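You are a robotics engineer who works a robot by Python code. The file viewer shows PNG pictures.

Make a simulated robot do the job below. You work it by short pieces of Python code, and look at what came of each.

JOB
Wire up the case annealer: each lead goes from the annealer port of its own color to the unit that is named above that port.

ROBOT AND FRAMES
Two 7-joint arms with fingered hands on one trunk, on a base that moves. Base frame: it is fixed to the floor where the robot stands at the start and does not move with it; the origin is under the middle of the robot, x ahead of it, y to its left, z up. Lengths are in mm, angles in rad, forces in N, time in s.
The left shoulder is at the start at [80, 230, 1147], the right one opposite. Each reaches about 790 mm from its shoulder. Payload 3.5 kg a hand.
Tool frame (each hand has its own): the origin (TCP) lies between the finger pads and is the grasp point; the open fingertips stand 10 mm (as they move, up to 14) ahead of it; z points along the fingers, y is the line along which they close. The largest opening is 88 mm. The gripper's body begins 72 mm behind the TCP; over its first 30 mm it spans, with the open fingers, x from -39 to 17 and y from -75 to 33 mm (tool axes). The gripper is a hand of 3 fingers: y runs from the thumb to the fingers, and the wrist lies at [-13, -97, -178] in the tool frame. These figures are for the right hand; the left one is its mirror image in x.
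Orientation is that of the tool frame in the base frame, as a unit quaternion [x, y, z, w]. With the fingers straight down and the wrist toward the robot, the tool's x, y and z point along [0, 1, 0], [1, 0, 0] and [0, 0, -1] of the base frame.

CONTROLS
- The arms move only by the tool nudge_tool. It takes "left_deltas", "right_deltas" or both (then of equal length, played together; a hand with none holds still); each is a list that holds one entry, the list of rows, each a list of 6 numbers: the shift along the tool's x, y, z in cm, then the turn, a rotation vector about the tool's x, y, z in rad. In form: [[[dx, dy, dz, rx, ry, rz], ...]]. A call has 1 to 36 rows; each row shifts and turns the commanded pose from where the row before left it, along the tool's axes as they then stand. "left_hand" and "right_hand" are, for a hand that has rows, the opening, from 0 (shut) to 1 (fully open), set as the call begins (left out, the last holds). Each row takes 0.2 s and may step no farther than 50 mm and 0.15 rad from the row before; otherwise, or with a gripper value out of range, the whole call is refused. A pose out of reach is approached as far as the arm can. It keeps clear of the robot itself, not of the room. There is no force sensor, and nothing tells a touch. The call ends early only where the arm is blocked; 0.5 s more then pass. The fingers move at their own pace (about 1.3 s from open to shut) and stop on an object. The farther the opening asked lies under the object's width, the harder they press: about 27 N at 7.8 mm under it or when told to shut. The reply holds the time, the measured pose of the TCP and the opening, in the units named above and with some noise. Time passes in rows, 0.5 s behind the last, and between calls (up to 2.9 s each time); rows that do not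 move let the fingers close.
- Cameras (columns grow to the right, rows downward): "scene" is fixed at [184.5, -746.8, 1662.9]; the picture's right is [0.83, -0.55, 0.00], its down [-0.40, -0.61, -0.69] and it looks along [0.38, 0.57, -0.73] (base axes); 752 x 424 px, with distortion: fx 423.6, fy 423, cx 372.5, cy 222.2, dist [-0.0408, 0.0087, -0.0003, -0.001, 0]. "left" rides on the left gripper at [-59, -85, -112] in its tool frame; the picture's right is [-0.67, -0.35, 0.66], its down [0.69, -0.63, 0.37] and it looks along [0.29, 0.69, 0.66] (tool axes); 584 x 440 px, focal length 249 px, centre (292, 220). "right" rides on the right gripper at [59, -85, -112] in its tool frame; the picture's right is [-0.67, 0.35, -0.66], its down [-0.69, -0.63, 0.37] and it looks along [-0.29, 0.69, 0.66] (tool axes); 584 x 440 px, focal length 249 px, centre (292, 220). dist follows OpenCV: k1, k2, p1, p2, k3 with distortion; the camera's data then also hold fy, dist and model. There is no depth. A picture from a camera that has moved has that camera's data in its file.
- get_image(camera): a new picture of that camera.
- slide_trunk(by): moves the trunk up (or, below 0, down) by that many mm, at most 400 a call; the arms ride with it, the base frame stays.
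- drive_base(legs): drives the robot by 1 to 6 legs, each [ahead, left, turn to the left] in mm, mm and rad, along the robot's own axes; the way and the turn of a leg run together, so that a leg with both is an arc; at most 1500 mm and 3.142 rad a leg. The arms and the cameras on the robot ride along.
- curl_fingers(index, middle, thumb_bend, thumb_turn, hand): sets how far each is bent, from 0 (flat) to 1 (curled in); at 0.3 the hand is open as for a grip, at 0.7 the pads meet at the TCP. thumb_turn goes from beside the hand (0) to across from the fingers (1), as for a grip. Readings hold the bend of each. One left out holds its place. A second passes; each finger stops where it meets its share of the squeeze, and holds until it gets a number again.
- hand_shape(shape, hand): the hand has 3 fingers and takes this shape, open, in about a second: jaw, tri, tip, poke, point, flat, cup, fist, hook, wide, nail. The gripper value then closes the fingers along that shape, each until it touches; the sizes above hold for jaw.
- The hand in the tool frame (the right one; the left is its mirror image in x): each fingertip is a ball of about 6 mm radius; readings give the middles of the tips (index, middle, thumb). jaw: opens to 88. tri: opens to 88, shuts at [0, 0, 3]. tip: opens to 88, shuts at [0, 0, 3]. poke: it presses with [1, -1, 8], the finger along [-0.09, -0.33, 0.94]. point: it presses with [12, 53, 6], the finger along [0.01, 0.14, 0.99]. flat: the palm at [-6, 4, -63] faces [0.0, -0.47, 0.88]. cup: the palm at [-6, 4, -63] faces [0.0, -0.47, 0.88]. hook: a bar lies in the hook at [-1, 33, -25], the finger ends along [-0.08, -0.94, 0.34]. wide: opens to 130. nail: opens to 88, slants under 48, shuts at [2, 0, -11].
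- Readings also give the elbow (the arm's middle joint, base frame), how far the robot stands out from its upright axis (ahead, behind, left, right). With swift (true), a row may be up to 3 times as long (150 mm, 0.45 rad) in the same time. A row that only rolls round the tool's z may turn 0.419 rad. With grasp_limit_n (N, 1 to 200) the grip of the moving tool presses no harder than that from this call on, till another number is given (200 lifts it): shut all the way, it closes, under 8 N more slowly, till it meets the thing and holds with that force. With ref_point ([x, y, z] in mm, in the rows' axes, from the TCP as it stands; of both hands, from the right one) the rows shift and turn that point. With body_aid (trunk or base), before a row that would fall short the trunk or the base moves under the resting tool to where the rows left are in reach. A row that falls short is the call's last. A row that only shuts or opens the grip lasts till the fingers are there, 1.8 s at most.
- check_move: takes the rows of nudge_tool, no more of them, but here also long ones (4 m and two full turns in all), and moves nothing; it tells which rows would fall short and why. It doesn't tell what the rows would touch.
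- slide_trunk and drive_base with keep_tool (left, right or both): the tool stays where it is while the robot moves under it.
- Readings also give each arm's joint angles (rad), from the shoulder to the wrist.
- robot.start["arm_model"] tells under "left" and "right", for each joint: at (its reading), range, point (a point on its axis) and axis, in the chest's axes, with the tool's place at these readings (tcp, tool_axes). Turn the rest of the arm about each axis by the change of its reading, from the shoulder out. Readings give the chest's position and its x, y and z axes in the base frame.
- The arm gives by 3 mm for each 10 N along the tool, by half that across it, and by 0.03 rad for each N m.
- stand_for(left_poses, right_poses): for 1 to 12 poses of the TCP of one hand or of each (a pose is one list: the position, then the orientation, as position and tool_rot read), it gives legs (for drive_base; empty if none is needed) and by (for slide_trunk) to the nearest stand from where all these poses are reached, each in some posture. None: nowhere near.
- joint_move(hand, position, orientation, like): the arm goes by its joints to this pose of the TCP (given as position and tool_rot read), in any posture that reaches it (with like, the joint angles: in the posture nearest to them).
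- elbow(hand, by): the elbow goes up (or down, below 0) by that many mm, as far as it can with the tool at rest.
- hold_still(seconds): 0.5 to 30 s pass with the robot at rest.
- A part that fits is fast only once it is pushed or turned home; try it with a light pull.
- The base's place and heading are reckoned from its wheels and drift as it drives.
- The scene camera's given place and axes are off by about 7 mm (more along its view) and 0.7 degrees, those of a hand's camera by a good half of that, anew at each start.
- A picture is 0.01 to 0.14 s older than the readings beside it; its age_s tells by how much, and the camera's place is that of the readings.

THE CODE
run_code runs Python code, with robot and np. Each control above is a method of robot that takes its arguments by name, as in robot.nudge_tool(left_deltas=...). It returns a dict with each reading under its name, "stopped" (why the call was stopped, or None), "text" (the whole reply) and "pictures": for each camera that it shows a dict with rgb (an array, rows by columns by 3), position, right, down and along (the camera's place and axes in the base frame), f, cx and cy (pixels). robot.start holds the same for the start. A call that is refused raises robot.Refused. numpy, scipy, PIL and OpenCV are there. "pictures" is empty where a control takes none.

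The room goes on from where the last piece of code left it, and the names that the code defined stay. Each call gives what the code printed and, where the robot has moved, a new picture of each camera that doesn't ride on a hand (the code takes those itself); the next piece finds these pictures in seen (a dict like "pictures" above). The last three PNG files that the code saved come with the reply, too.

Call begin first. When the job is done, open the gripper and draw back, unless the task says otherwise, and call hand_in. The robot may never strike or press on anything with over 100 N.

Request:
begin()

```text
The code runs in /workdir/runs/start0.
t: 0.0
left_position: [484.2, 14.7, 1274.0]
left_tool_rot: [0.707, 0.707, 0.0, -0.001]
left_grip_width: 87.6
left_shape: jaw
left_bend: [0.3, 0.3, 0.3, 0.97]
left_fingertips: [[-4.4, 48.8, 1.4], [8.5, 50.0, 2.3], [-0.2, -50.1, 0.9]]
left_joint angles: [2.424, 0.803, -1.323, 1.454, 2.351, -2.035, 1.873]
left_elbow: [297.0, 282.1, 1351.9]
right_position: [355.5, -303.6, 1237.6]
right_tool_rot: [0.707, 0.707, 0.0, 0.0]
right_grip_width: 87.3
right_shape: jaw
right_bend: [0.3, 0.3, 0.3, 0.97]
right_fingertips: [[4.7, 49.0, 2.0], [-9.1, 50.2, 2.7], [0.3, -49.0, 1.0]]
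right_joint angles: [0.536, 2.075, 0.51, 2.019, 2.611, -1.888, 1.377]
right_elbow: [79.3, -495.7, 1278.4]
trunk travel left (down, up): [-200.0, 255.0]
robot x, y, heading: [-3.0, 2.4, -0.001]
stands out: [548.0, 230.0, 343.0, 573.0]
chest position: [25.1, -0.7, 1122.4]
chest axes: [[0.9849, 0.0002, -0.1734], [0.0, 1.0, 0.0012], [0.1734, -0.0011, 0.9849]]
at 0 s; pictures: scene
```

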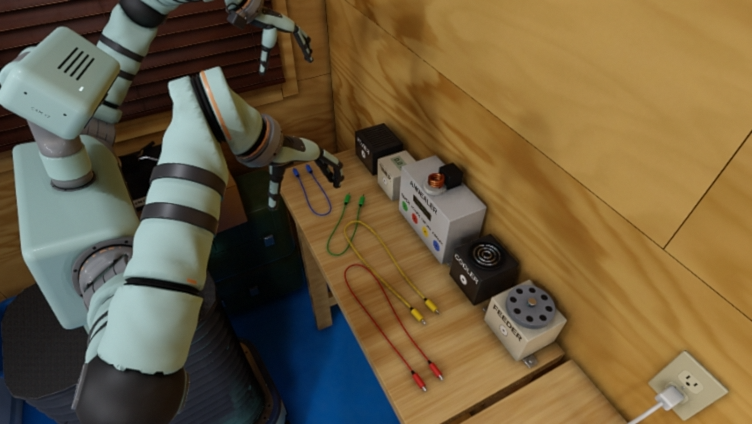

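```python
from PIL import Image
import cv2
print(robot.start.keys())
print(robot.start['arm_model'])
def save(p,name,s=1):
    im=Image.fromarray(p['rgb'])
    if s!=1: im=im.resize((int(im.width*s),int(im.height*s)),Image.LANCZOS)
    im.save(name)
P={}
for c in ['scene','left','right']:
    r=robot.get_image(camera=c)
    p=r['pictures'][c]; P[c]=p
    print({k:v for k,v in p.items() if k!='rgb'})
    save(p,c+'.png',2)
print(r['text'])
```

```text
dict_keys(['stopped', 'text', 't', 'left_position', 'left_tool_rot', 'left_grip_width', 'left_shape', 'left_bend', 'left_fingertips', 'left_joint angles', 'left_elbow', 'right_position', 'right_tool_rot', 'right_grip_width', 'right_shape', 'right_bend', 'right_fingertips', 'right_joint angles', 'right_elbow', 'trunk travel left (down, up)', 'robot x, y, heading', 'stands out', 'chest position', 'chest axes', 'pictures', 'arm_model'])
{'left': {'at': [2.42461, 0.80285, -1.32331, 1.45351, 2.35043, -2.0354, 1.87361], 'range': [[-1.15192, 2.96706], [-0.40143, 2.56563], [-2.56563, 2.56563], [0.03491, 2.51327], [-2.86234, 2.86234], [-2.86234, 2.86234], [-3.00197, 3.00197]], 'point': [[37.0, 174.3, 0.6], [50.0, 231.4, 34.0], [101.8, 255.4, 103.9], [226.3, 283.7, 274.1], [259.5, 210.0, 325.7], [296.1, 30.1, 389.8], [336.4, 30.1, 352.3]], 'axis': [[0.0006, -0.9557, -0.2944], [-0.7554, -0.1933, 0.6261], [-0.5739, -0.2661, -0.7745], [0.8099, -0.0438, -0.585], [-0.188, 0.9252, -0.3296], [-0.9293, 0.2573, -0.2651], [-0.7322, 0.001, 0.681]], 'slides': [False, False, False, False, False, False, False], 'tcp': [422.6, 17.2, 231.7], 'tool_axes': [[-0.0004, 1.0, -0.002], [0.9846, 0.0007, 0.1749], [0.1749, -0.0019, -0.9846]]}, 'right': {'at': [0.53634, 2.07589, 0.51016, 2.01935, 2.61171, -1.88897, 1.37689], 'range': [[-1.15192, 2.96706], [-0.40143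, 2.56563], [-2.56563, 2.56563], [0.03491, 2.51327], [-2.86234, 2.86234], [-2.86234, 2.86234], [-3.00197, 3.00197]], 'point': [[36.9, -171.7, 1.0], [47.0, -238.3, 3.8], [37.5, -318.1, 45.1], [29.8, -494.1, 164.3], [79.1, -448.9, 233.1], [176.3, -313.3, 333.0], [216.6, -313.4, 295.5]], 'axis': [[-0.001, -0.955, 0.2966], [-0.8583, -0.1514, -0.4903], [-0.1054, -0.8831, 0.4573], [-0.8573, 0.3137, 0.4081], [0.4997, 0.6974, 0.5137], [0.9446, -0.1675, 0.2823], [0.7326, -0.0014, -0.6806]], 'slides': [False, False, False, False, False, False, False], 'tcp': [302.9, -300.9, 174.9], 'tool_axes': [[0.001, 1.0, -0.001], [0.9845, -0.0008, 0.1755], [0.1755, -0.0011, -0.9845]]}}
{'position': array([ 184.5, -746.8, 1662.9]), 'right': array([ 0.8329, -0.5534,  0.    ]), 'down': array([-0.4031, -0.6067, -0.6852]), 'along': array([ 0.3792,  0.5707, -0.7284]), 'f': 423.6, 'cx': 372.5, 'cy': 222.2, 'fy': 423.0, 'dist': array([-0.0408,  0.0087, -0.0003, -0.001 ,  0.    ]), 'model': 'radial', 'age_s': 0.063}
{'position': array([ 398.8,  -45.9, 1386.5]), 'right': array([-0.3488, -0.67  , -0.6553]), 'down': array([-0.6293,  0.6856, -0.366 ]), 'along': array([ 0.6946,  0.2847, -0.6608]), 'f': 248.8, 'cx': 292.0, 'cy': 220.0, 'age_s': 0.028}
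{'position': array([ 271.8, -245.8, 1351.1]), 'right': array([ 0.348 , -0.6717,  0.6539]), 'down': array([-0.6303, -0.684 , -0.3672]), 'along': array([ 0.694 , -0.2843, -0.6615]), 'f': 248.8, 'cx': 292.0, 'cy': 220.0, 'age_s': 0.03}
taken
at 0 s; pictures: scene.png, left.png, right.png
```

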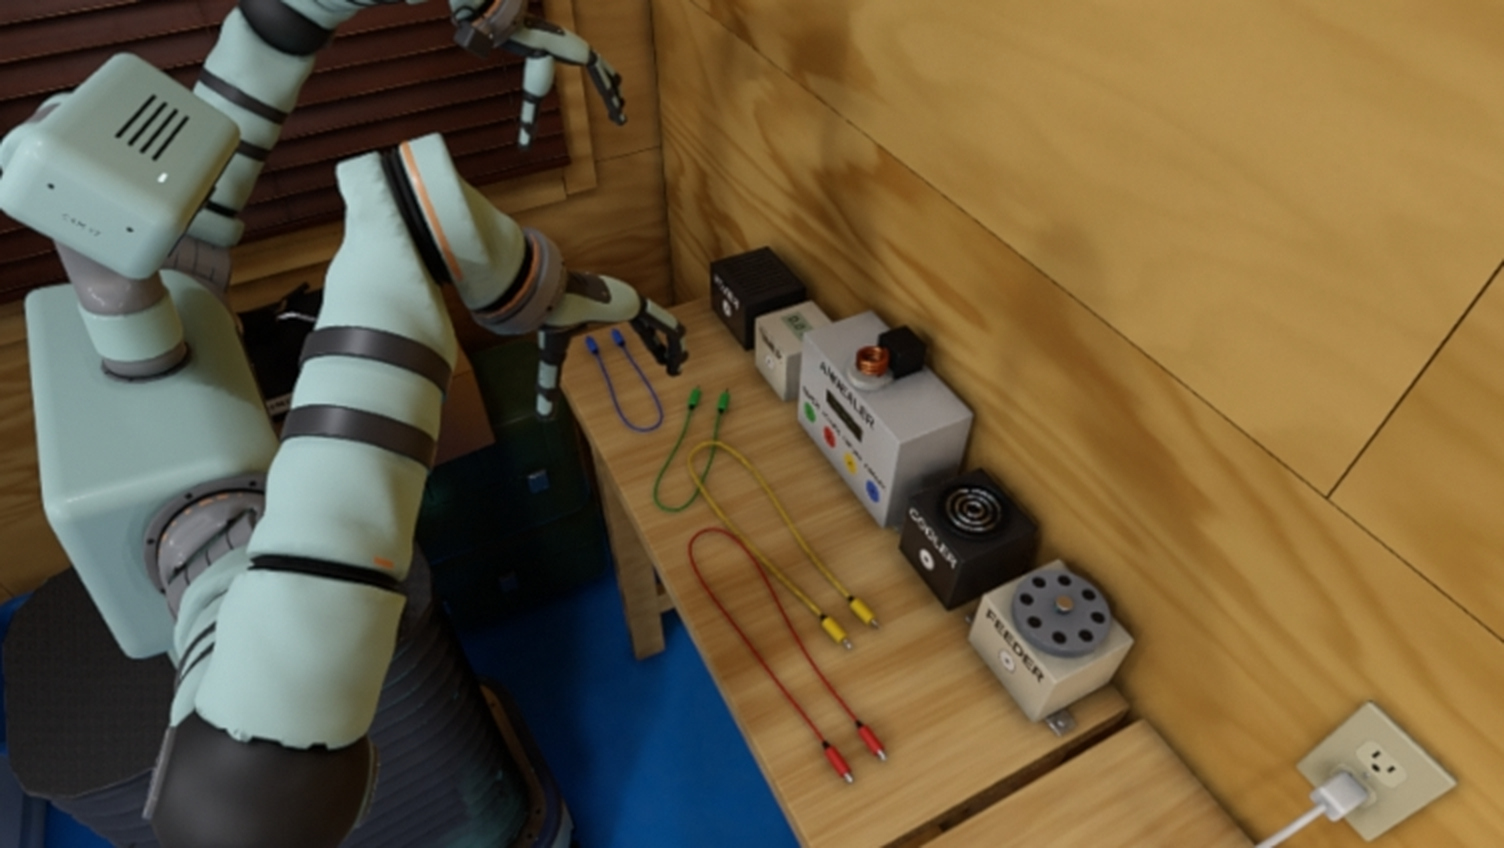

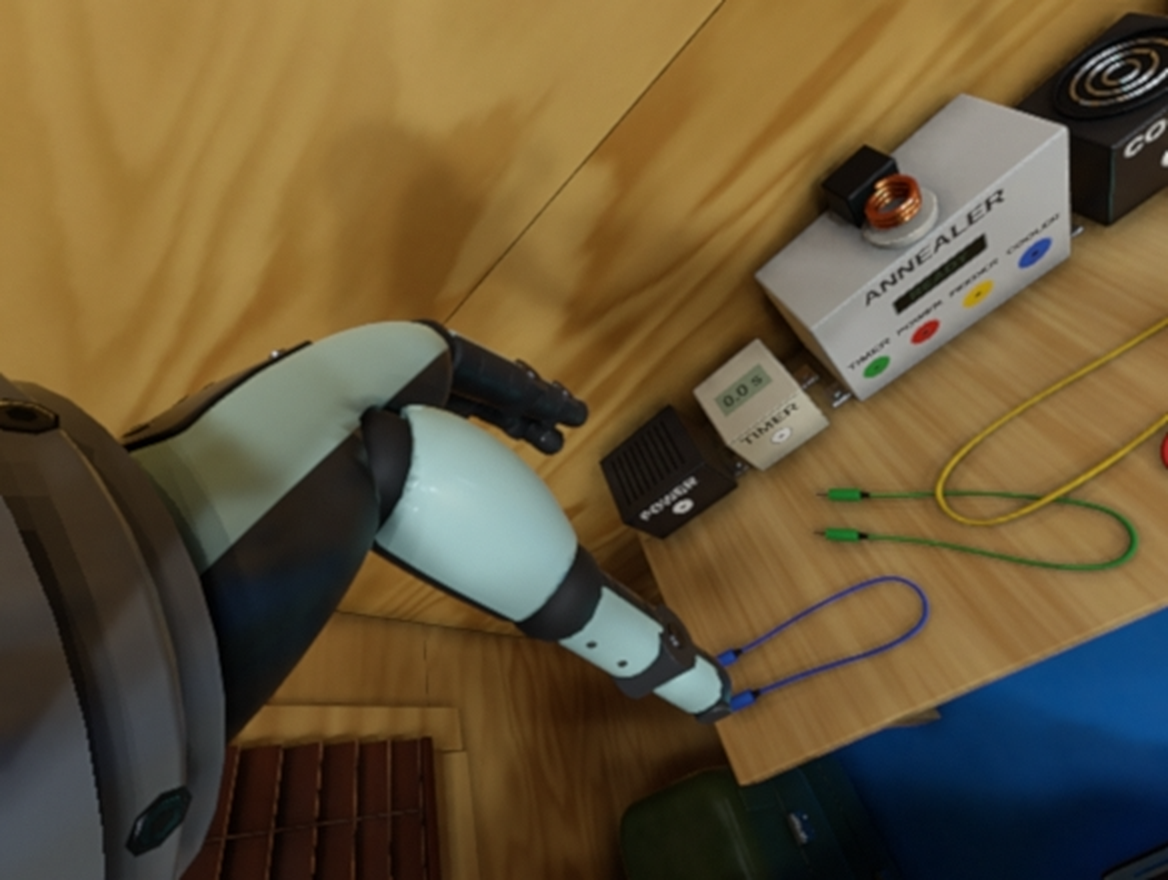

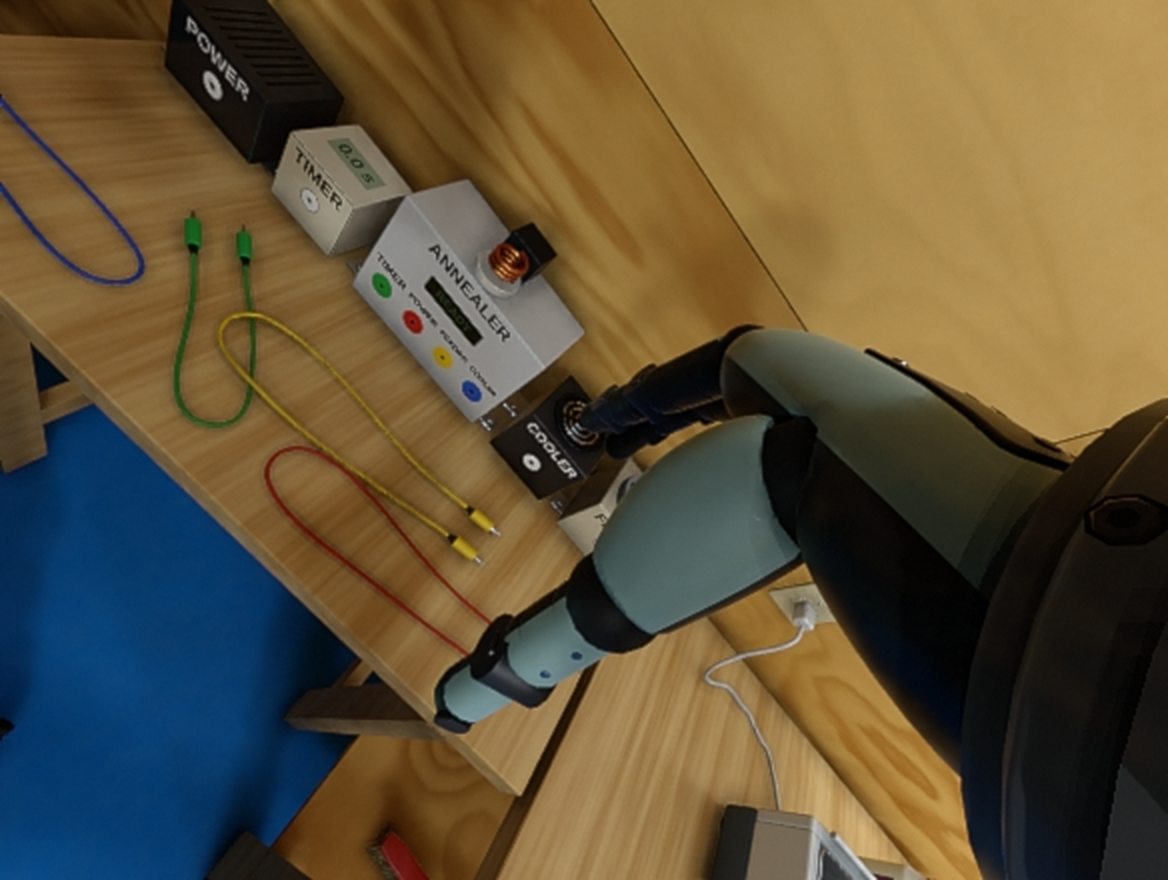

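```python
from scipy.spatial.transform import Rotation as Rot
from scipy.optimize import least_squares
np.set_printoptions(precision=2,suppress=True,linewidth=160)
def camR(p):
    return np.array([p['right'],p['down'],p['along']],float)
def ray(p,u,v):
    fy=p.get('fy',p['f'])
    if 'dist' in p:
        K=np.array([[p['f'],0,p['cx']],[0,fy,p['cy']],[0,0,1]])
        x,y=cv2.undistortPoints(np.array([[[u,v]]],float),K,np.array(p['dist'],float))[0,0]
    else:
        x,y=(u-p['cx'])/p['f'],(v-p['cy'])/fy
    d=camR(p).T@np.array([x,y,1.]); return np.array(p['position'],float),d/np.linalg.norm(d)
def proj(p,X):
    X=np.atleast_2d(X).astype(float)
    c=(X-np.array(p['position']))@camR(p).T
    x,y=c[:,0]/c[:,2],c[:,1]/c[:,2]
    if 'dist' in p:
        k1,k2,p1,p2,k3=p['dist']; r2=x*x+y*y; s=1+k1*r2+k2*r2**2+k3*r2**3
        x,y=x*s+2*p1*x*y+p2*(r2+2*x*x), y*s+p1*(r2+2*y*y)+2*p2*x*y
    return np.stack([p['f']*x+p['cx'],p.get('fy',p['f'])*y+p['cy']],1).squeeze()
def tri(obs):
    A=np.zeros((3,3));b=np.zeros(3)
    for p,u,v in obs:
        o,d=ray(p,u,v);M=np.eye(3)-np.outer(d,d);A+=M;b+=M@o
    X=np.linalg.solve(A,b)
    return X,[np.round(proj(p,X)-[u,v],1).tolist() for p,u,v in obs]
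def onplane(p,u,v,ax,val):
    o,d=ray(p,u,v);return o+d*(val-o[ax])/d[ax]
def crop(p,name,u0,v0,u1,v1,s=6,grid=10,marks=None):
    from PIL import ImageDraw
    im=Image.fromarray(p['rgb']).crop((u0,v0,u1,v1)).resize(((u1-u0)*s,(v1-v0)*s),Image.BICUBIC)
    d=ImageDraw.Draw(im)
    if grid:
        for u in range((u0//grid+1)*grid,u1,grid):
            x=(u-u0+.5)*s; d.line([x,0,x,7],fill=(255,255,0)); d.text((x+2,6),str(u),fill=(255,255,255))
        for v in range((v0//grid+1)*grid,v1,grid):
            y=(v-v0+.5)*s; d.line([0,y,7,y],fill=(255,255,0)); d.text((9,y-5),str(v),fill=(255,255,255))
    if marks is not None:
        for (u,v) in np.atleast_2d(marks):
            x=(u-u0+.5)*s;y=(v-v0+.5)*s
            d.line([x-5,y,x+5,y],fill=(255,0,255));d.line([x,y-5,x,y+5],fill=(255,0,255))
    im.save(name)
S,L,R_=P['scene'],P['left'],P['right']
def h(a,b): return (a/2-.25,b/2-.25)
pts={'green':[(810,411),(876,367),(381,285)],'red':[(829,436),(926,331),(412,321)],'yel':[(850,462),(977,293),(442,357)],'blue':[(873,490),(1035,252),(471,390)],
'power':[(727,307),(682,507),(212,84)],'timer':[(770,362),(781,435),(310,200)],'cooler':[(927,558),None,(531,462)],
'gplug1':[(694,399),(842,535),(193,232)],'gplug2':[(724,402),(844,495),(244,244)],
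'yplug1':[(833,629),None,(464,548)],'yplug2':[(862,611),None,(482,520)],
'bplug1':[(592,346),(741,700),None],'bplug2':[(618,338),(728,658),None],
'annFL':[(798,415),(862,400),(355,284)],'annFR':[(884,527),(1070,255),(474,421)],'annTFR':[(900,445),(1067,127),(546,368)],
}
for k,v in pts.items():
    print(k,*tri([(p,*h(*q)) for p,q in zip([S,L,R_],v) if q]))
crop(S,'a.png',330,110,580,400,4,20)
crop(R_,'b.png',160,100,290,230,8)
```

```text
green [ 682.06 -142.67  904.24] [[-1.0, -1.5], [-1.9, 2.0], [3.0, 3.2]]
red [ 674.85 -192.29  905.65] [[-1.0, -1.7], [-2.2, 2.6], [3.1, 3.2]]
yel [ 670.04 -241.28  904.42] [[-0.8, -1.4], [-2.1, 3.1], [3.0, 2.5]]
blue [ 664.78 -290.66  903.9 ] [[-1.0, -1.4], [-3.1, 3.3], [3.0, 2.7]]
power [709.58  97.29 907.35] [[-1.0, -1.8], [-1.2, 0.6], [2.9, 5.2]]
timer [694.65 -35.4  905.1 ] [[-0.8, -1.9], [-1.3, 1.4], [2.7, 4.2]]
cooler [ 662.29 -395.99  886.45] [[0.1, -0.2], [-0.1, 0.2]]
gplug1 [588.28  -8.96 872.65] [[-0.8, -2.4], [-1.7, 1.4], [3.7, 5.6]]
gplug2 [618.2  -36.25 872.26] [[-1.1, -2.2], [-2.1, 1.3], [3.6, 5.3]]
yplug1 [ 533.53 -395.09  852.82] [[0.2, -0.2], [-0.2, 0.2]]
yplug2 [ 574.78 -394.6   852.7 ] [[0.3, -0.3], [-0.2, 0.3]]
bplug1 [524.56 167.23 864.47] [[0.3, -0.1], [0.2, 0.5]]
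bplug2 [560.46 153.25 872.6 ] [[0.2, -0.1], [0.1, 0.3]]
annFL [ 683.57 -116.95  873.08] [[-1.0, -0.9], [-1.7, 1.0], [2.2, 2.5]]
annFR [ 663.28 -320.14  865.5 ] [[-0.9, -1.4], [-3.4, 2.2], [2.0, 2.6]]
annTFR [ 663.17 -321.42 1010.35] [[-0.5, -1.9], [-2.9, 3.7], [2.1, 2.7]]
at 0 s; pictures: a.png, b.png
```

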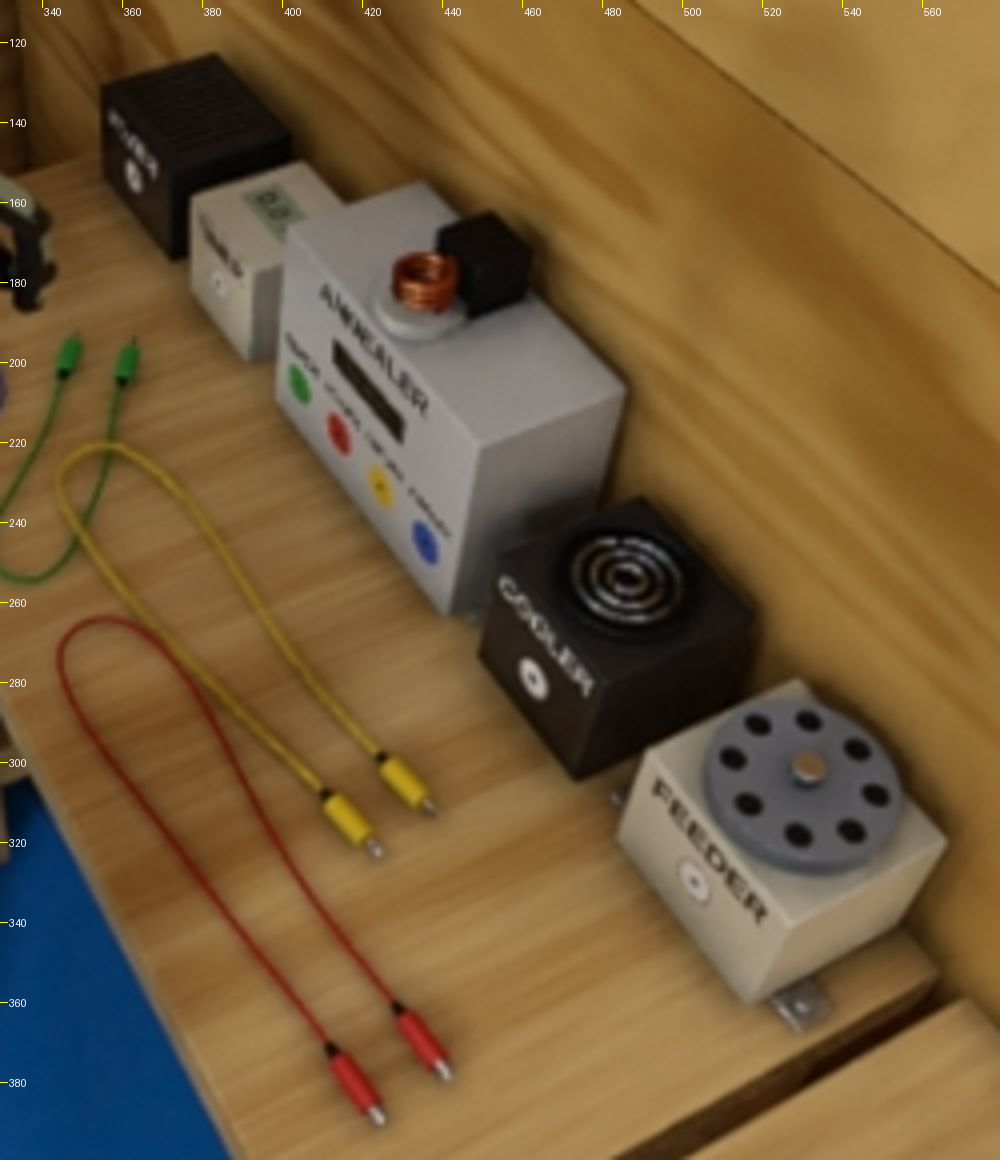

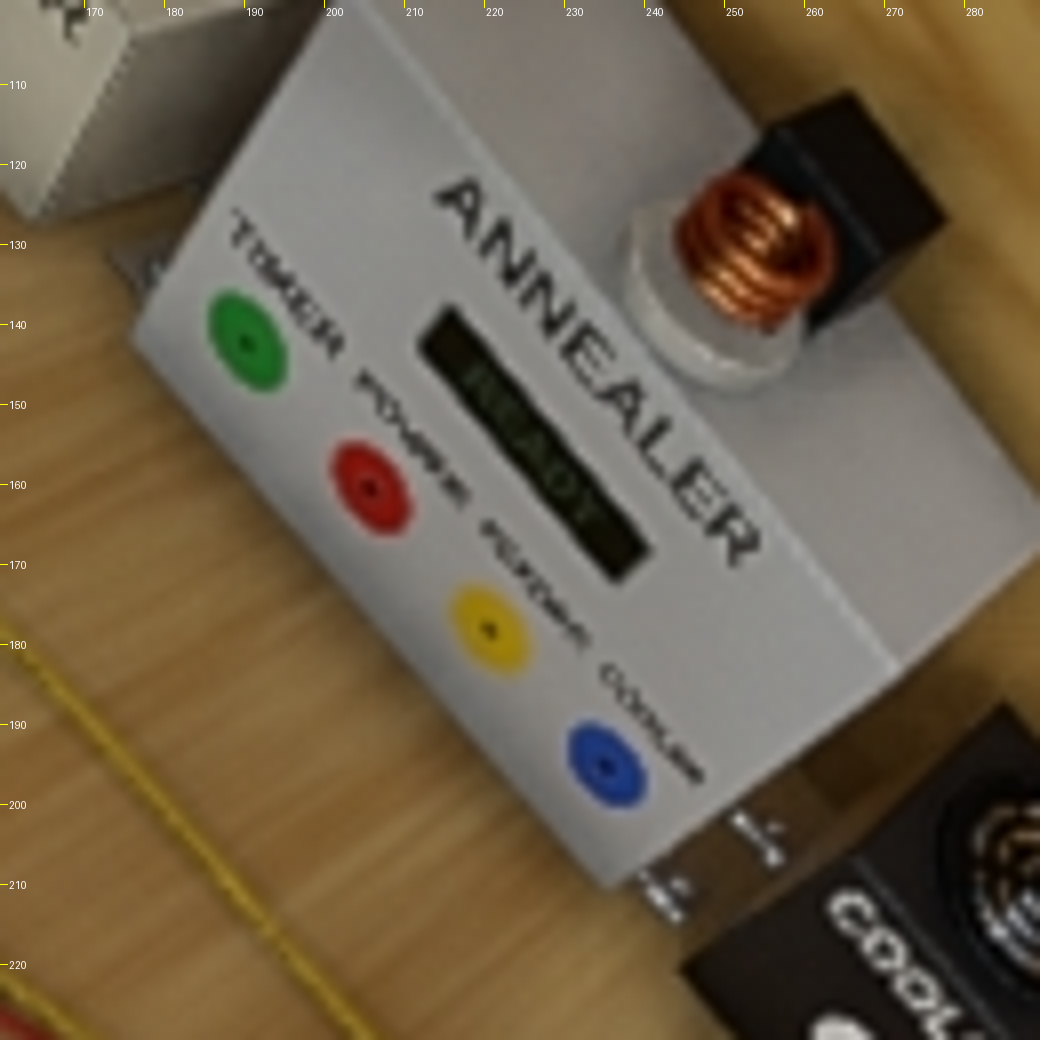

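```python
import datetime
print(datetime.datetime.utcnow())
r=robot.get_image(camera='right'); print(r.keys())
rs=[robot.hold_still(seconds=0.5) for i in range(6)]
for r in rs: print(r['t'],r['right_position'],r['right_tool_rot'],r['left_position'],r['robot x, y, heading'],r['right_joint angles'])
for i in range(5):
    p=robot.get_image(camera='right')['pictures']['right']; print(p['position'].tolist(),p['along'].tolist(),p['right'].tolist())
for s in ['tri','tip','nail','jaw']:
    r=robot.hand_shape(shape=s,hand='right'); print(s,r['right_fingertips'],r['right_bend'],r['right_grip_width'])
    r=robot.nudge_tool(right_deltas=[[[0]*6]],right_hand=14/88); print(s,r['right_fingertips'],r['right_bend'],r['right_grip_width'])
    P[s]=robot.get_image(camera='right')['pictures']['right']
    P[s+'S']=robot.get_image(camera='scene')['pictures']['scene']
Image.fromarray(np.vstack([np.hstack([P['tri']['rgb'],P['tip']['rgb']]),np.hstack([P['nail']['rgb'],P['jaw']['rgb']])])).save('a.png')
Image.fromarray(np.hstack([P[s+'S']['rgb'][110:230,250:350] for s in ['tri','tip','nail','jaw']])).resize((1600,480),Image.BICUBIC).save('b.png')
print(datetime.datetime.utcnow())
```

```text
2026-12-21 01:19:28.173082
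dict_keys(['stopped', 'text', 'taken', 'pictures'])
0.5 [355.4, -303.7, 1238.1] [0.707, 0.707, -0.001, -0.001] [483.8, 14.4, 1273.6] [-3.0, 2.4, -0.001] [0.536, 2.077, 0.51, 2.018, 2.615, -1.89, 1.375]
1.0 [355.4, -303.6, 1238.0] [0.707, 0.707, -0.001, -0.001] [483.9, 14.5, 1273.6] [-3.0, 2.4, -0.001] [0.536, 2.077, 0.51, 2.018, 2.615, -1.89, 1.375]
1.5 [355.4, -303.6, 1238.0] [0.707, 0.707, -0.001, -0.001] [483.9, 14.5, 1273.6] [-3.0, 2.4, -0.001] [0.536, 2.077, 0.51, 2.018, 2.615, -1.89, 1.375]
2.0 [355.4, -303.6, 1238.0] [0.707, 0.707, -0.001, -0.001] [483.9, 14.5, 1273.6] [-3.0, 2.4, -0.001] [0.536, 2.077, 0.51, 2.018, 2.615, -1.89, 1.375]
2.5 [355.4, -303.6, 1238.0] [0.707, 0.707, -0.001, -0.001] [483.9, 14.5, 1273.6] [-3.0, 2.4, -0.001] [0.536, 2.077, 0.51, 2.018, 2.615, -1.89, 1.375]
3.1 [355.4, -303.6, 1238.0] [0.707, 0.707, -0.001, -0.001] [483.9, 14.5, 1273.6] [-3.0, 2.4, -0.001] [0.536, 2.077, 0.51, 2.018, 2.615, -1.89, 1.375]
[271.0, -245.4, 1350.5] [0.6922, -0.285, -0.663] [0.3498, -0.6711, 0.6536]
[271.0, -245.4, 1350.5] [0.6922, -0.285, -0.663] [0.3498, -0.6711, 0.6536]
[271.0, -245.4, 1350.5] [0.6922, -0.285, -0.663] [0.3498, -0.6711, 0.6536]
[271.0, -245.4, 1350.5] [0.6922, -0.285, -0.663] [0.3498, -0.6711, 0.6536]
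[271.0, -245.4, 1350.5] [0.6922, -0.285, -0.663] [0.3498, -0.6711, 0.6536]
tri [[6.6, 48.9, 2.7], [-6.6, 49.6, 3.2], [0.3, -49.0, 1.0]] [0.31, 0.3, 0.3, 0.97] 86.4
tri [[7.1, 13.0, 3.6], [-6.4, 12.1, 2.8], [0.5, -13.0, 1.9]] [0.63, 0.64, 0.64, 1.0] 13.3
tip [[1.2, 46.1, 2.6], [-6.9, -3.7, -36.8], [0.5, -48.8, 1.3]] [0.32, 0.91, 0.31, 0.98] 83.1
tip [[0.5, 11.4, 2.3], [-7.7, -2.7, -39.4], [-0.7, -13.2, 3.3]] [0.64, 0.93, 0.65, 1.0] 12.1
nail [[0.3, 49.1, 2.0], [-7.7, -2.7, -39.4], [0.0, -49.2, 1.2]] [0.32, 0.93, 0.34, 0.98] 76.5
nail [[2.9, 13.6, -10.4], [-7.2, -3.6, -39.2], [1.8, -14.8, -10.8]] [0.72, 0.93, 0.5, 1.0] 14.5
jaw [[5.1, 48.4, 3.0], [-10.2, 44.3, 3.4], [0.8, -48.1, 1.1]] [0.31, 0.35, 0.37, 0.98] 78.3
jaw [[5.1, 12.6, 2.5], [-8.2, 12.7, 2.4], [-0.5, -11.9, 2.1]] [0.65, 0.64, 0.64, 1.0] 13.2
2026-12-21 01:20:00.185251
at 16 s; pictures: scene, a.png, b.png
```

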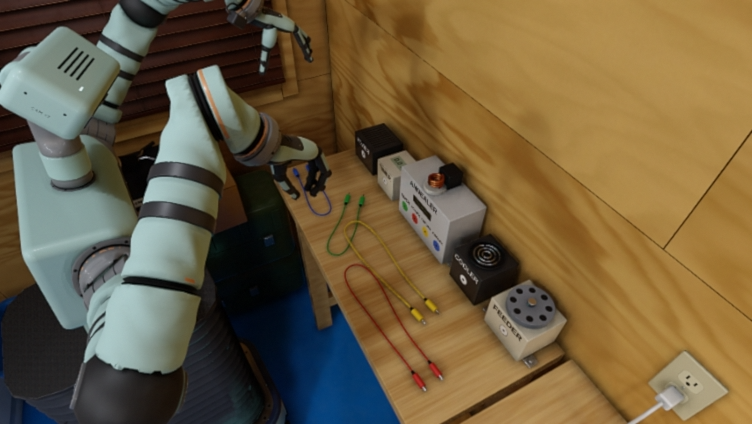

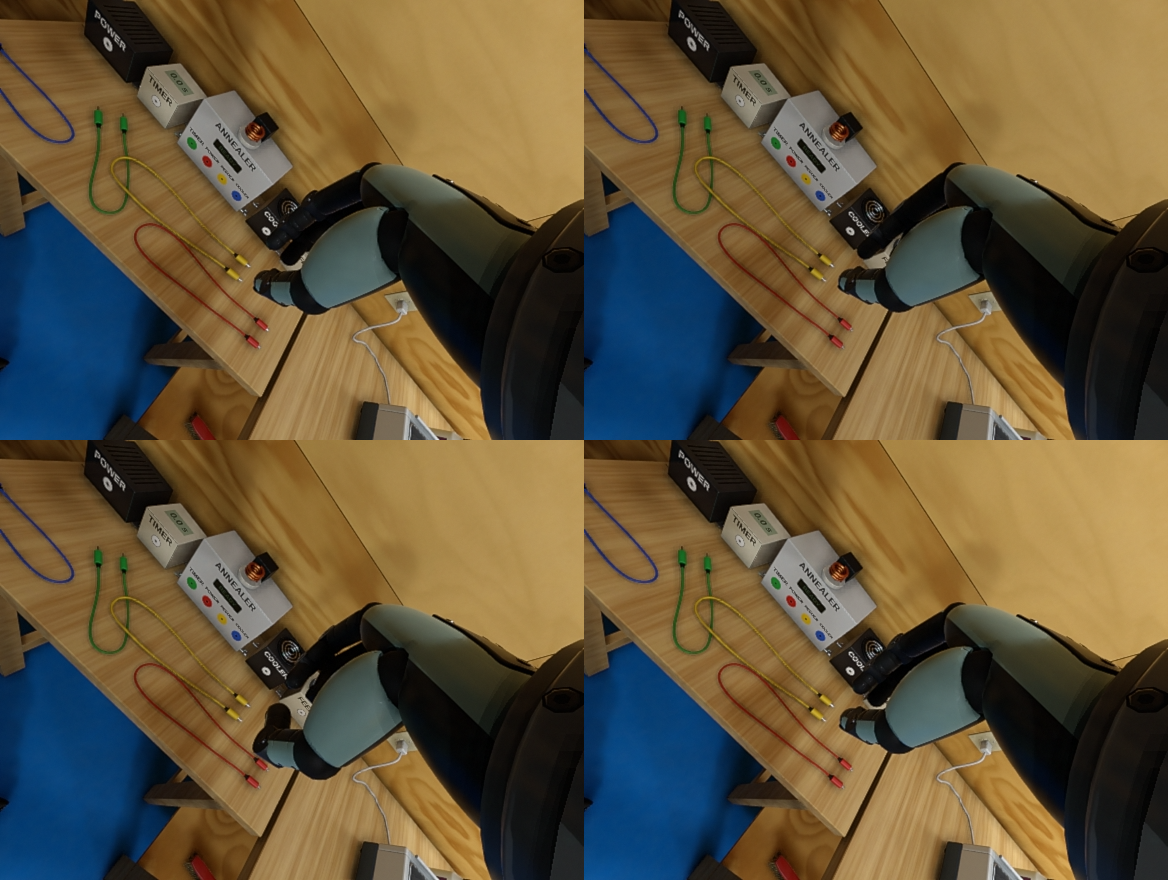

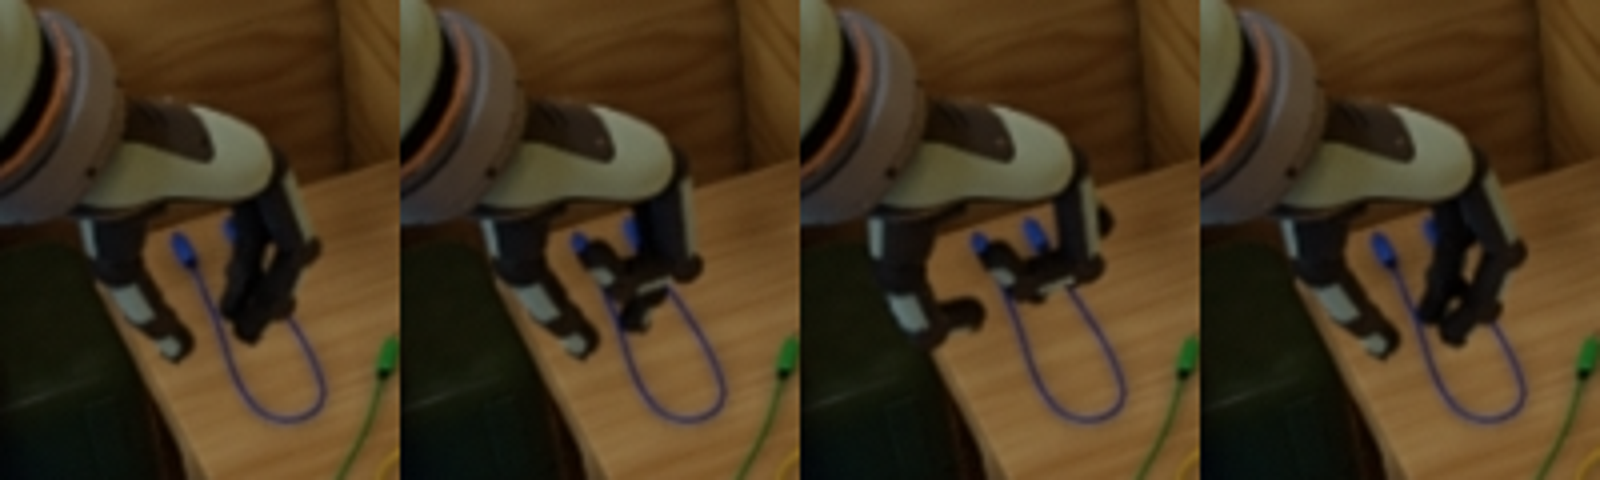

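```python
ST=dict(robot.hold_still(seconds=0.5))
def upd(r):
    for k,v in r.items():
        if k not in('pictures',): ST[k]=v
    if r.get('stopped'): print('STOPPED:',r['stopped'],'|',r['text'][:300].replace('\n',' '))
    return r
def pose(hd): return np.array(ST[hd+'_position'],float),Rot.from_quat(ST[hd+'_tool_rot']).as_matrix()
def rv(R): return Rot.from_matrix(R).as_rotvec()
def Rm(v): return Rot.from_rotvec(v).as_matrix()
def Rz(a): return Rm([0,0,np.radians(a)])
def Ry(a): return Rm([0,np.radians(a),0])
def Rx(a): return Rm([np.radians(a),0,0])
def quat(R): return Rot.from_matrix(R).as_quat().tolist()
def mkrows(p0,R0,wps,step=25,rstep=0.1):
    rows=[]
    for p1,R1 in wps:
        p1=np.array(p1,float); w=rv(R0.T@R1)
        n=max(1,int(np.ceil(max(np.linalg.norm(p1-p0)/step,np.linalg.norm(w)/rstep))))
        dp=(p1-p0)/n; R=R0.copy()
        for i in range(n):
            rows.append(list(R.T@dp/10)+list(w/n)); R=R@Rm(w/n)
        p0,R0=p1,R1
    return [[float(x) for x in r] for r in rows]
AM=robot.start['arm_model']
def chest():
    return np.array(ST['chest position'],float),np.array(ST['chest axes'],float).T
def fk(hd,q,ch=None):
    m=AM[hd]; c,C=ch or chest()
    R=np.eye(3);t=np.zeros(3);pts=[];axs=[]
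    for i in range(7):
        a=np.array(m['axis'][i]);a=a/np.linalg.norm(a);pt=np.array(m['point'][i])
        pts.append(c+C@(R@pt+t));axs.append(C@R@a)
        Ri=Rm(a*(q[i]-m['at'][i])); t=t+R@(pt-Ri@pt); R=R@Ri
    return c+C@(R@np.array(m['tcp'])+t), C@R@np.array(m['tool_axes']).T, np.array(pts),np.array(axs)
def ik(hd,p,R,q0,ch=None,w0=0.5,margin=0.08):
    rg=np.array(AM[hd]['range']);q0=np.clip(np.array(q0,float),rg[:,0]+margin+1e-3,rg[:,1]-margin-1e-3)
    def f(q):
        a,B,_,_=fk(hd,q,ch); return np.r_[a-p,200*rv(R.T@B),w0*(q-q0)]
    s=least_squares(f,q0,bounds=(rg[:,0]+margin,rg[:,1]-margin),max_nfev=60)
    return s.x,np.linalg.norm(s.fun[:6])
for hd in['left','right']:
    a,B,pp,_=fk(hd,ST[hd+'_joint angles']);print(a,pose(hd)[0],rv(B.T@pose(hd)[1]));print(pp)
def graspR(hd,opt,tilt,yaw):
    # pin points along base +x turned by yaw. opt 'A': pin on the camera side
    s=1 if (hd=='right')==(opt=='A') else -1
    t=np.radians(tilt); z=np.array([np.sin(t),0,-np.cos(t)]); x=s*np.array([np.cos(t),0,np.sin(t)])
    return Rz(yaw)@np.array([x,np.cross(z,x),z]).T
for hd in['right','left']:
  for opt in 'AB':
    for y in (-500,-290,-140,97):
        R=graspR(hd,opt,30,-6.5); p=[650,y,900]
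        r=robot.stand_for(**{hd+'_poses':[p+quat(R)]})
        print(hd,opt,y,r['text'].replace('\n',' ')[:200])
```

```text
[ 481.85   17.   1276.75] [ 484.2   15.  1274.1] [-0.  0.  0.]
[[  61.65  173.61 1116.78]
 [  80.25  230.67 1147.49]
 [ 143.41  254.63 1207.34]
 [ 295.65  282.82 1353.29]
 [ 337.53  209.17 1398.22]
 [ 385.2    29.32 1454.73]
 [ 418.26   29.48 1410.71]]
[ 352.   -300.8  1243.31] [ 353.9 -303.3 1241. ] [ 0. -0. -0.]
[[  61.62 -172.39 1116.78]
 [  72.14 -238.98 1117.74]
 [  69.72 -318.68 1160.24]
 [  82.18 -494.38 1279.47]
 [ 142.31 -449.11 1339.  ]
 [ 254.91 -313.43 1421.06]
 [ 288.05 -313.48 1377.1 ]]
right A -500 legs: [] by: -100.0
right A -290 legs: [] by: -100.0
right A -140 legs: [[75.0, 0.0, 0.0]] by: 0.0
right A 97 legs: [[150.0, 150.0, 0.0]] by: 0.0
right B -500 legs: [[75.0, -75.0, 0.0]] by: -100.0
right B -290 legs: [] by: -100.0
right B -140 legs: [] by: -100.0
right B 97 legs: [[75.0, 75.0, 0.0]] by: 0.0
left A -500 legs: [[150.0, -300.0, 0.0], [0.0, 0.0, -0.524]] by: -100.0
left A -290 legs: [[225.0, -225.0, 0.0]] by: 0.0
left A -140 legs: [[150.0, -75.0, 0.0]] by: -100.0
left A 97 legs: [] by: -100.0
left B -500 legs: [[225.0, -225.0, 0.0]] by: -100.0
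left B -290 legs: [[150.0, -150.0, 0.0]] by: 0.0
left B -140 legs: [[75.0, 0.0, 0.0]] by: -100.0
left B 97 legs: [] by: -100.0
at 17 s; pictures: scene
```

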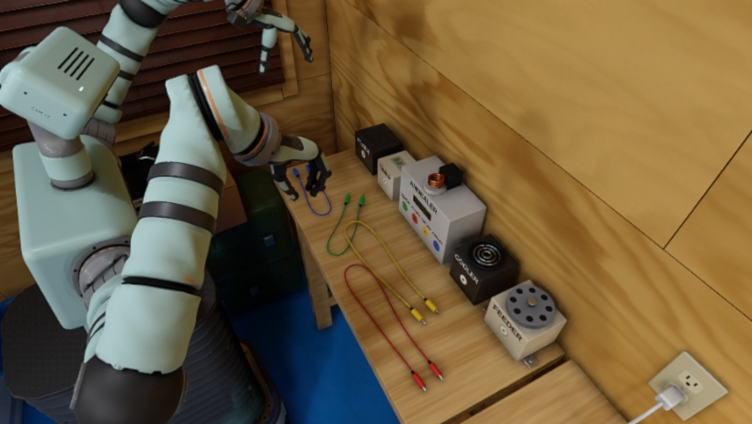

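```python
def nudge(hd,rows,grip=None,**kw):
    r=None
    for i in range(0,len(rows),36):
        a={hd+'_deltas':[rows[i:i+36]]}
        if grip is not None and i==0:a[hd+'_hand']=grip
        r=upd(robot.nudge_tool(**a,**kw))
        if r.get('stopped'):break
    return r
def err(hd,p,R):
    a,B=pose(hd); return np.array(p)-a,np.degrees(rv(R@B.T))
def go(hd,wps,step=25,rstep=0.1,grip=None,check=True,verbose=True,**kw):
    if isinstance(wps,tuple):wps=[wps]
    p0,R0=pose(hd); rows=mkrows(p0,R0,wps,step,rstep)
    r=nudge(hd,rows,grip,**kw)
    if verbose: print(hd,'at',pose(hd)[0],'err',*err(hd,*wps[-1]),'q',ST[hd+'_joint angles'])
    return r
def chk(hd,wps):
    if isinstance(wps,tuple):wps=[wps]
    p0,R0=pose(hd); rows=mkrows(p0,R0,wps,45,0.14)
    if len(rows)>36: rows=mkrows(p0,R0,wps,200,0.5)
    r=robot.check_move(**{hd+'_deltas':[rows]}); return r
def shot(c):
    p=robot.get_image(camera=c)['pictures'][c]
    p['st']={k:v for k,v in ST.items() if k!='text'}; p['cam']=c
    return p
R0=np.array([[0,1,0],[1,0,0],[0,0,-1.]])
print(chk('right',([480,-280,1050],R0))['text'])
print(chk('right',([900,-280,1050],R0))['text'])
VR=[]
r=go('right',([450,-300,1100],R0),grip=0.1); print(r['text'])
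VR.append(shot('right'))
save(VR[-1],'a.png',2)
```

```text
every row is in reach
right fingertips at the last pose, as now bent (base frame): [[494.0, -274.0, 1047.0], [495.0, -288.0, 1047.0], [469.0, -279.0, 1047.0]]
right hand would fall short: row 7, 8, 9, 10, 11, 12, 13 (row 7: joint 2 at its end (1 is at the shoulder); short by 39.0 mm and 0.0 rad; no clear posture reaches the last pose from here; it does with the base 200.0 mm ahead and 0.0 to the left; with body_aid the robot looks for a place from which the rows are in reach)
right fingertips at the last pose, as now bent (base frame): [[913.0, -275.0, 1048.0], [914.0, -289.0, 1048.0], [888.0, -280.0, 1048.0]]
right at [ 450.6 -299.7 1100.3] err [-0.6 -0.3 -0.3] [-0.08 -0.08  0.  ] q [0.038, 2.211, 0.419, 2.115, 2.058, -1.136, 1.183]
t: 18.6
left_position: [484.6, 15.1, 1273.9]
left_tool_rot: [0.707, 0.707, 0.0, -0.001]
left_grip_width: 87.6
left_shape: jaw
left_bend: [0.3, 0.3, 0.3, 0.97]
left_fingertips: [[-4.4, 48.8, 1.4], [8.5, 50.0, 2.3], [-0.2, -50.1, 0.9]]
left_joint angles: [2.426, 0.803, -1.325, 1.454, 2.353, -2.037, 1.874]
left_elbow: [297.0, 282.1, 1351.9]
right_position: [450.6, -299.7, 1100.3]
right_tool_rot: [0.707, 0.707, 0.0, -0.001]
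right_grip_width: 9.0
right_shape: jaw
right_bend: [0.66, 0.66, 0.66, 1.0]
right_fingertips: [[5.1, 9.3, 2.4], [-8.4, 11.3, 3.6], [-0.3, -11.5, 2.4]]
right_joint angles: [0.038, 2.211, 0.419, 2.115, 2.058, -1.136, 1.183]
right_elbow: [115.7, -472.5, 1302.2]
right joints allow a turn about the tool's z of: [1.396, -1.047]
trunk travel left (down, up): [-200.0, 255.0]
robot x, y, heading: [-3.0, 2.4, -0.001]
stands out: [549.0, 230.0, 343.0, 554.0]
chest position: [25.6, -1.0, 1122.0]
chest axes: [[0.9847, 0.0001, -0.174], [0.0, 1.0, 0.001], [0.174, -0.001, 0.9847]]
at 19 s; pictures: scene, a.png
```

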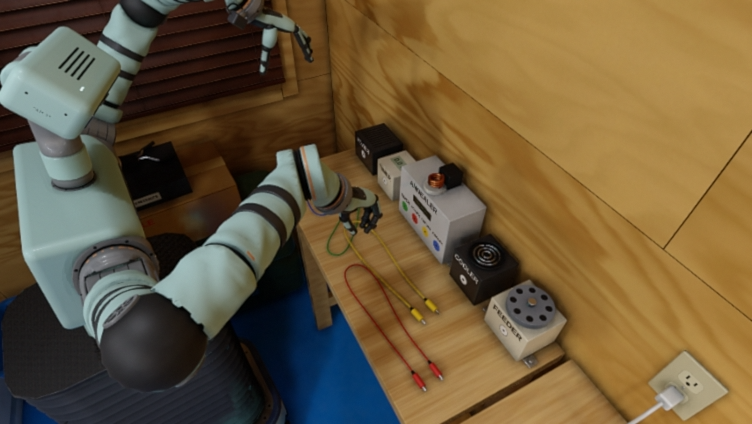

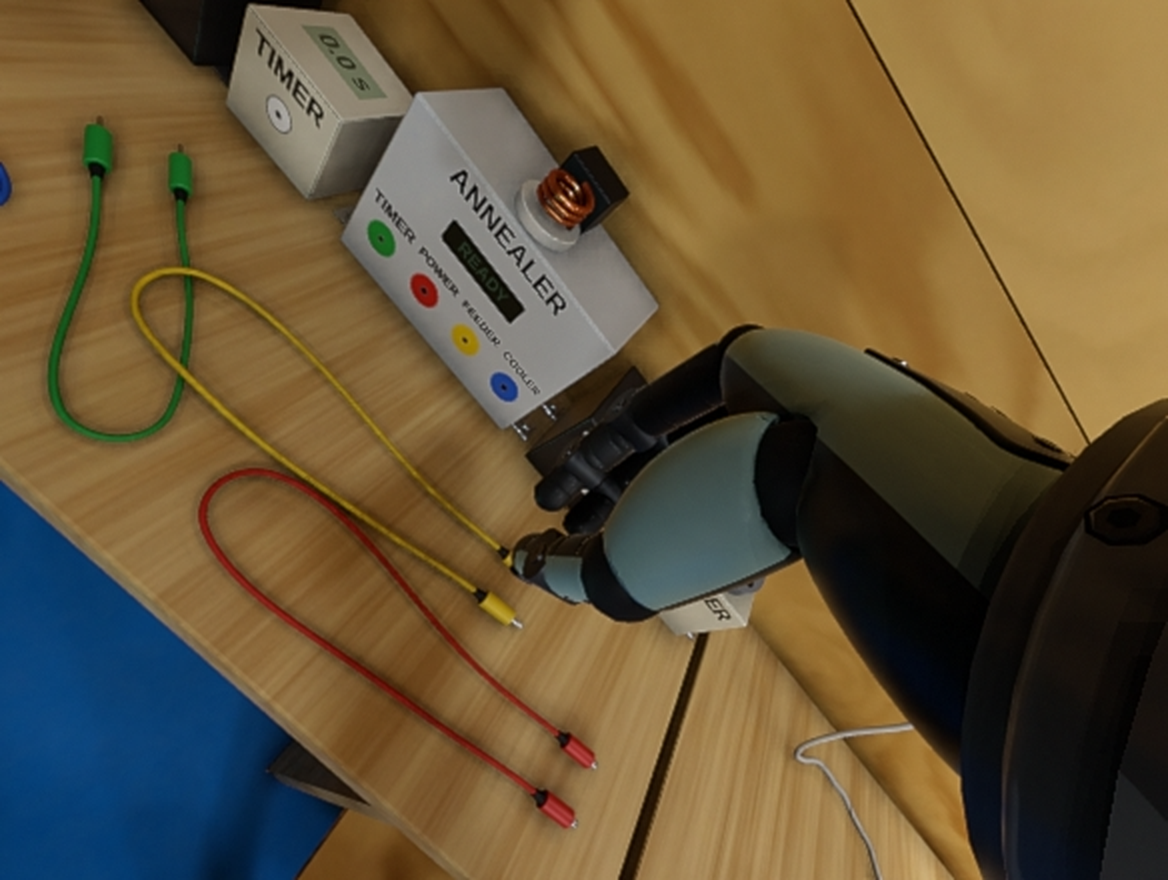

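```python
def sheet(ps,name,cols=3):
    ims=[p['rgb'] for p in ps]
    while len(ims)%cols: ims.append(np.zeros_like(ims[0]))
    Image.fromarray(np.vstack([np.hstack(ims[i:i+cols]) for i in range(0,len(ims),cols)])).save(name)
plan=[([500,-380,1000],R0),([520,-520,1000],R0),([530,-560,990],Rz(-25)@Ry(-20)@R0),([540,-440,990],Rz(35)@R0),([560,-300,990],Rz(50)@R0),([560,-250,990],Ry(-25)@R0),([540,-300,1000],Rz(-35)@R0),([540,-170,1000],Rz(10)@Ry(-15)@R0)]
for w in plan:
    t=chk('right',w)['text'].split('\n')[0]
    if 'every row' not in t: print('skip',w[0],t); continue
    go('right',w); VR.append(shot('right'))
sheet(VR,'a.png')
```

```text
right at [ 501.8 -380.2  999.7] err [-1.8  0.2  0.3] [-0.08  0.08  0.  ] q [-0.356, 2.21, 0.367, 1.923, 1.803, -0.716, 0.913]
right at [ 520.5 -520.3 1001.5] err [-0.5  0.3 -1.5] [-0.08  0.08  0.  ] q [-0.569, 2.11, 0.454, 1.48, 2.297, -0.745, 0.166]
right at [ 528.4 -559.4  987.9] err [ 1.6 -0.6  2.1] [ 0.23 -0.02  0.02] q [-0.408, 1.97, 0.271, 1.744, 0.99, -0.651, 1.527]
right at [ 539.8 -440.2  991.5] err [ 0.2  0.2 -1.5] [-0.25  0.26  0.03] q [-0.953, 2.239, 0.82, 1.337, 2.866, -0.915, -0.637]
right at [ 561.  -298.2  990.1] err [-1.  -1.8 -0.1] [ 0.35 -0.37  0.13] q [-0.965, 2.464, 0.911, 1.426, 2.871, -0.853, -0.635]
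right at [ 558.8 -251.3  989.2] err [1.2 1.3 0.8] [-0.43  0.4   0.07] q [-0.965, 2.417, 0.949, 2.075, 0.677, -0.942, 2.162]
right at [ 540.5 -299.   999.8] err [-0.5 -1.   0.2] [-0.05 -0.15 -0.03] q [-0.784, 2.531, 0.913, 1.82, 1.766, -1.295, 2.023]
right at [ 539.4 -171.   999.7] err [0.6 1.  0.3] [ 0.53  0.23 -0.4 ] q [-0.881, 2.543, 1.04, 2.047, 1.079, -0.852, 1.81]
at 37 s; pictures: scene, a.png
```

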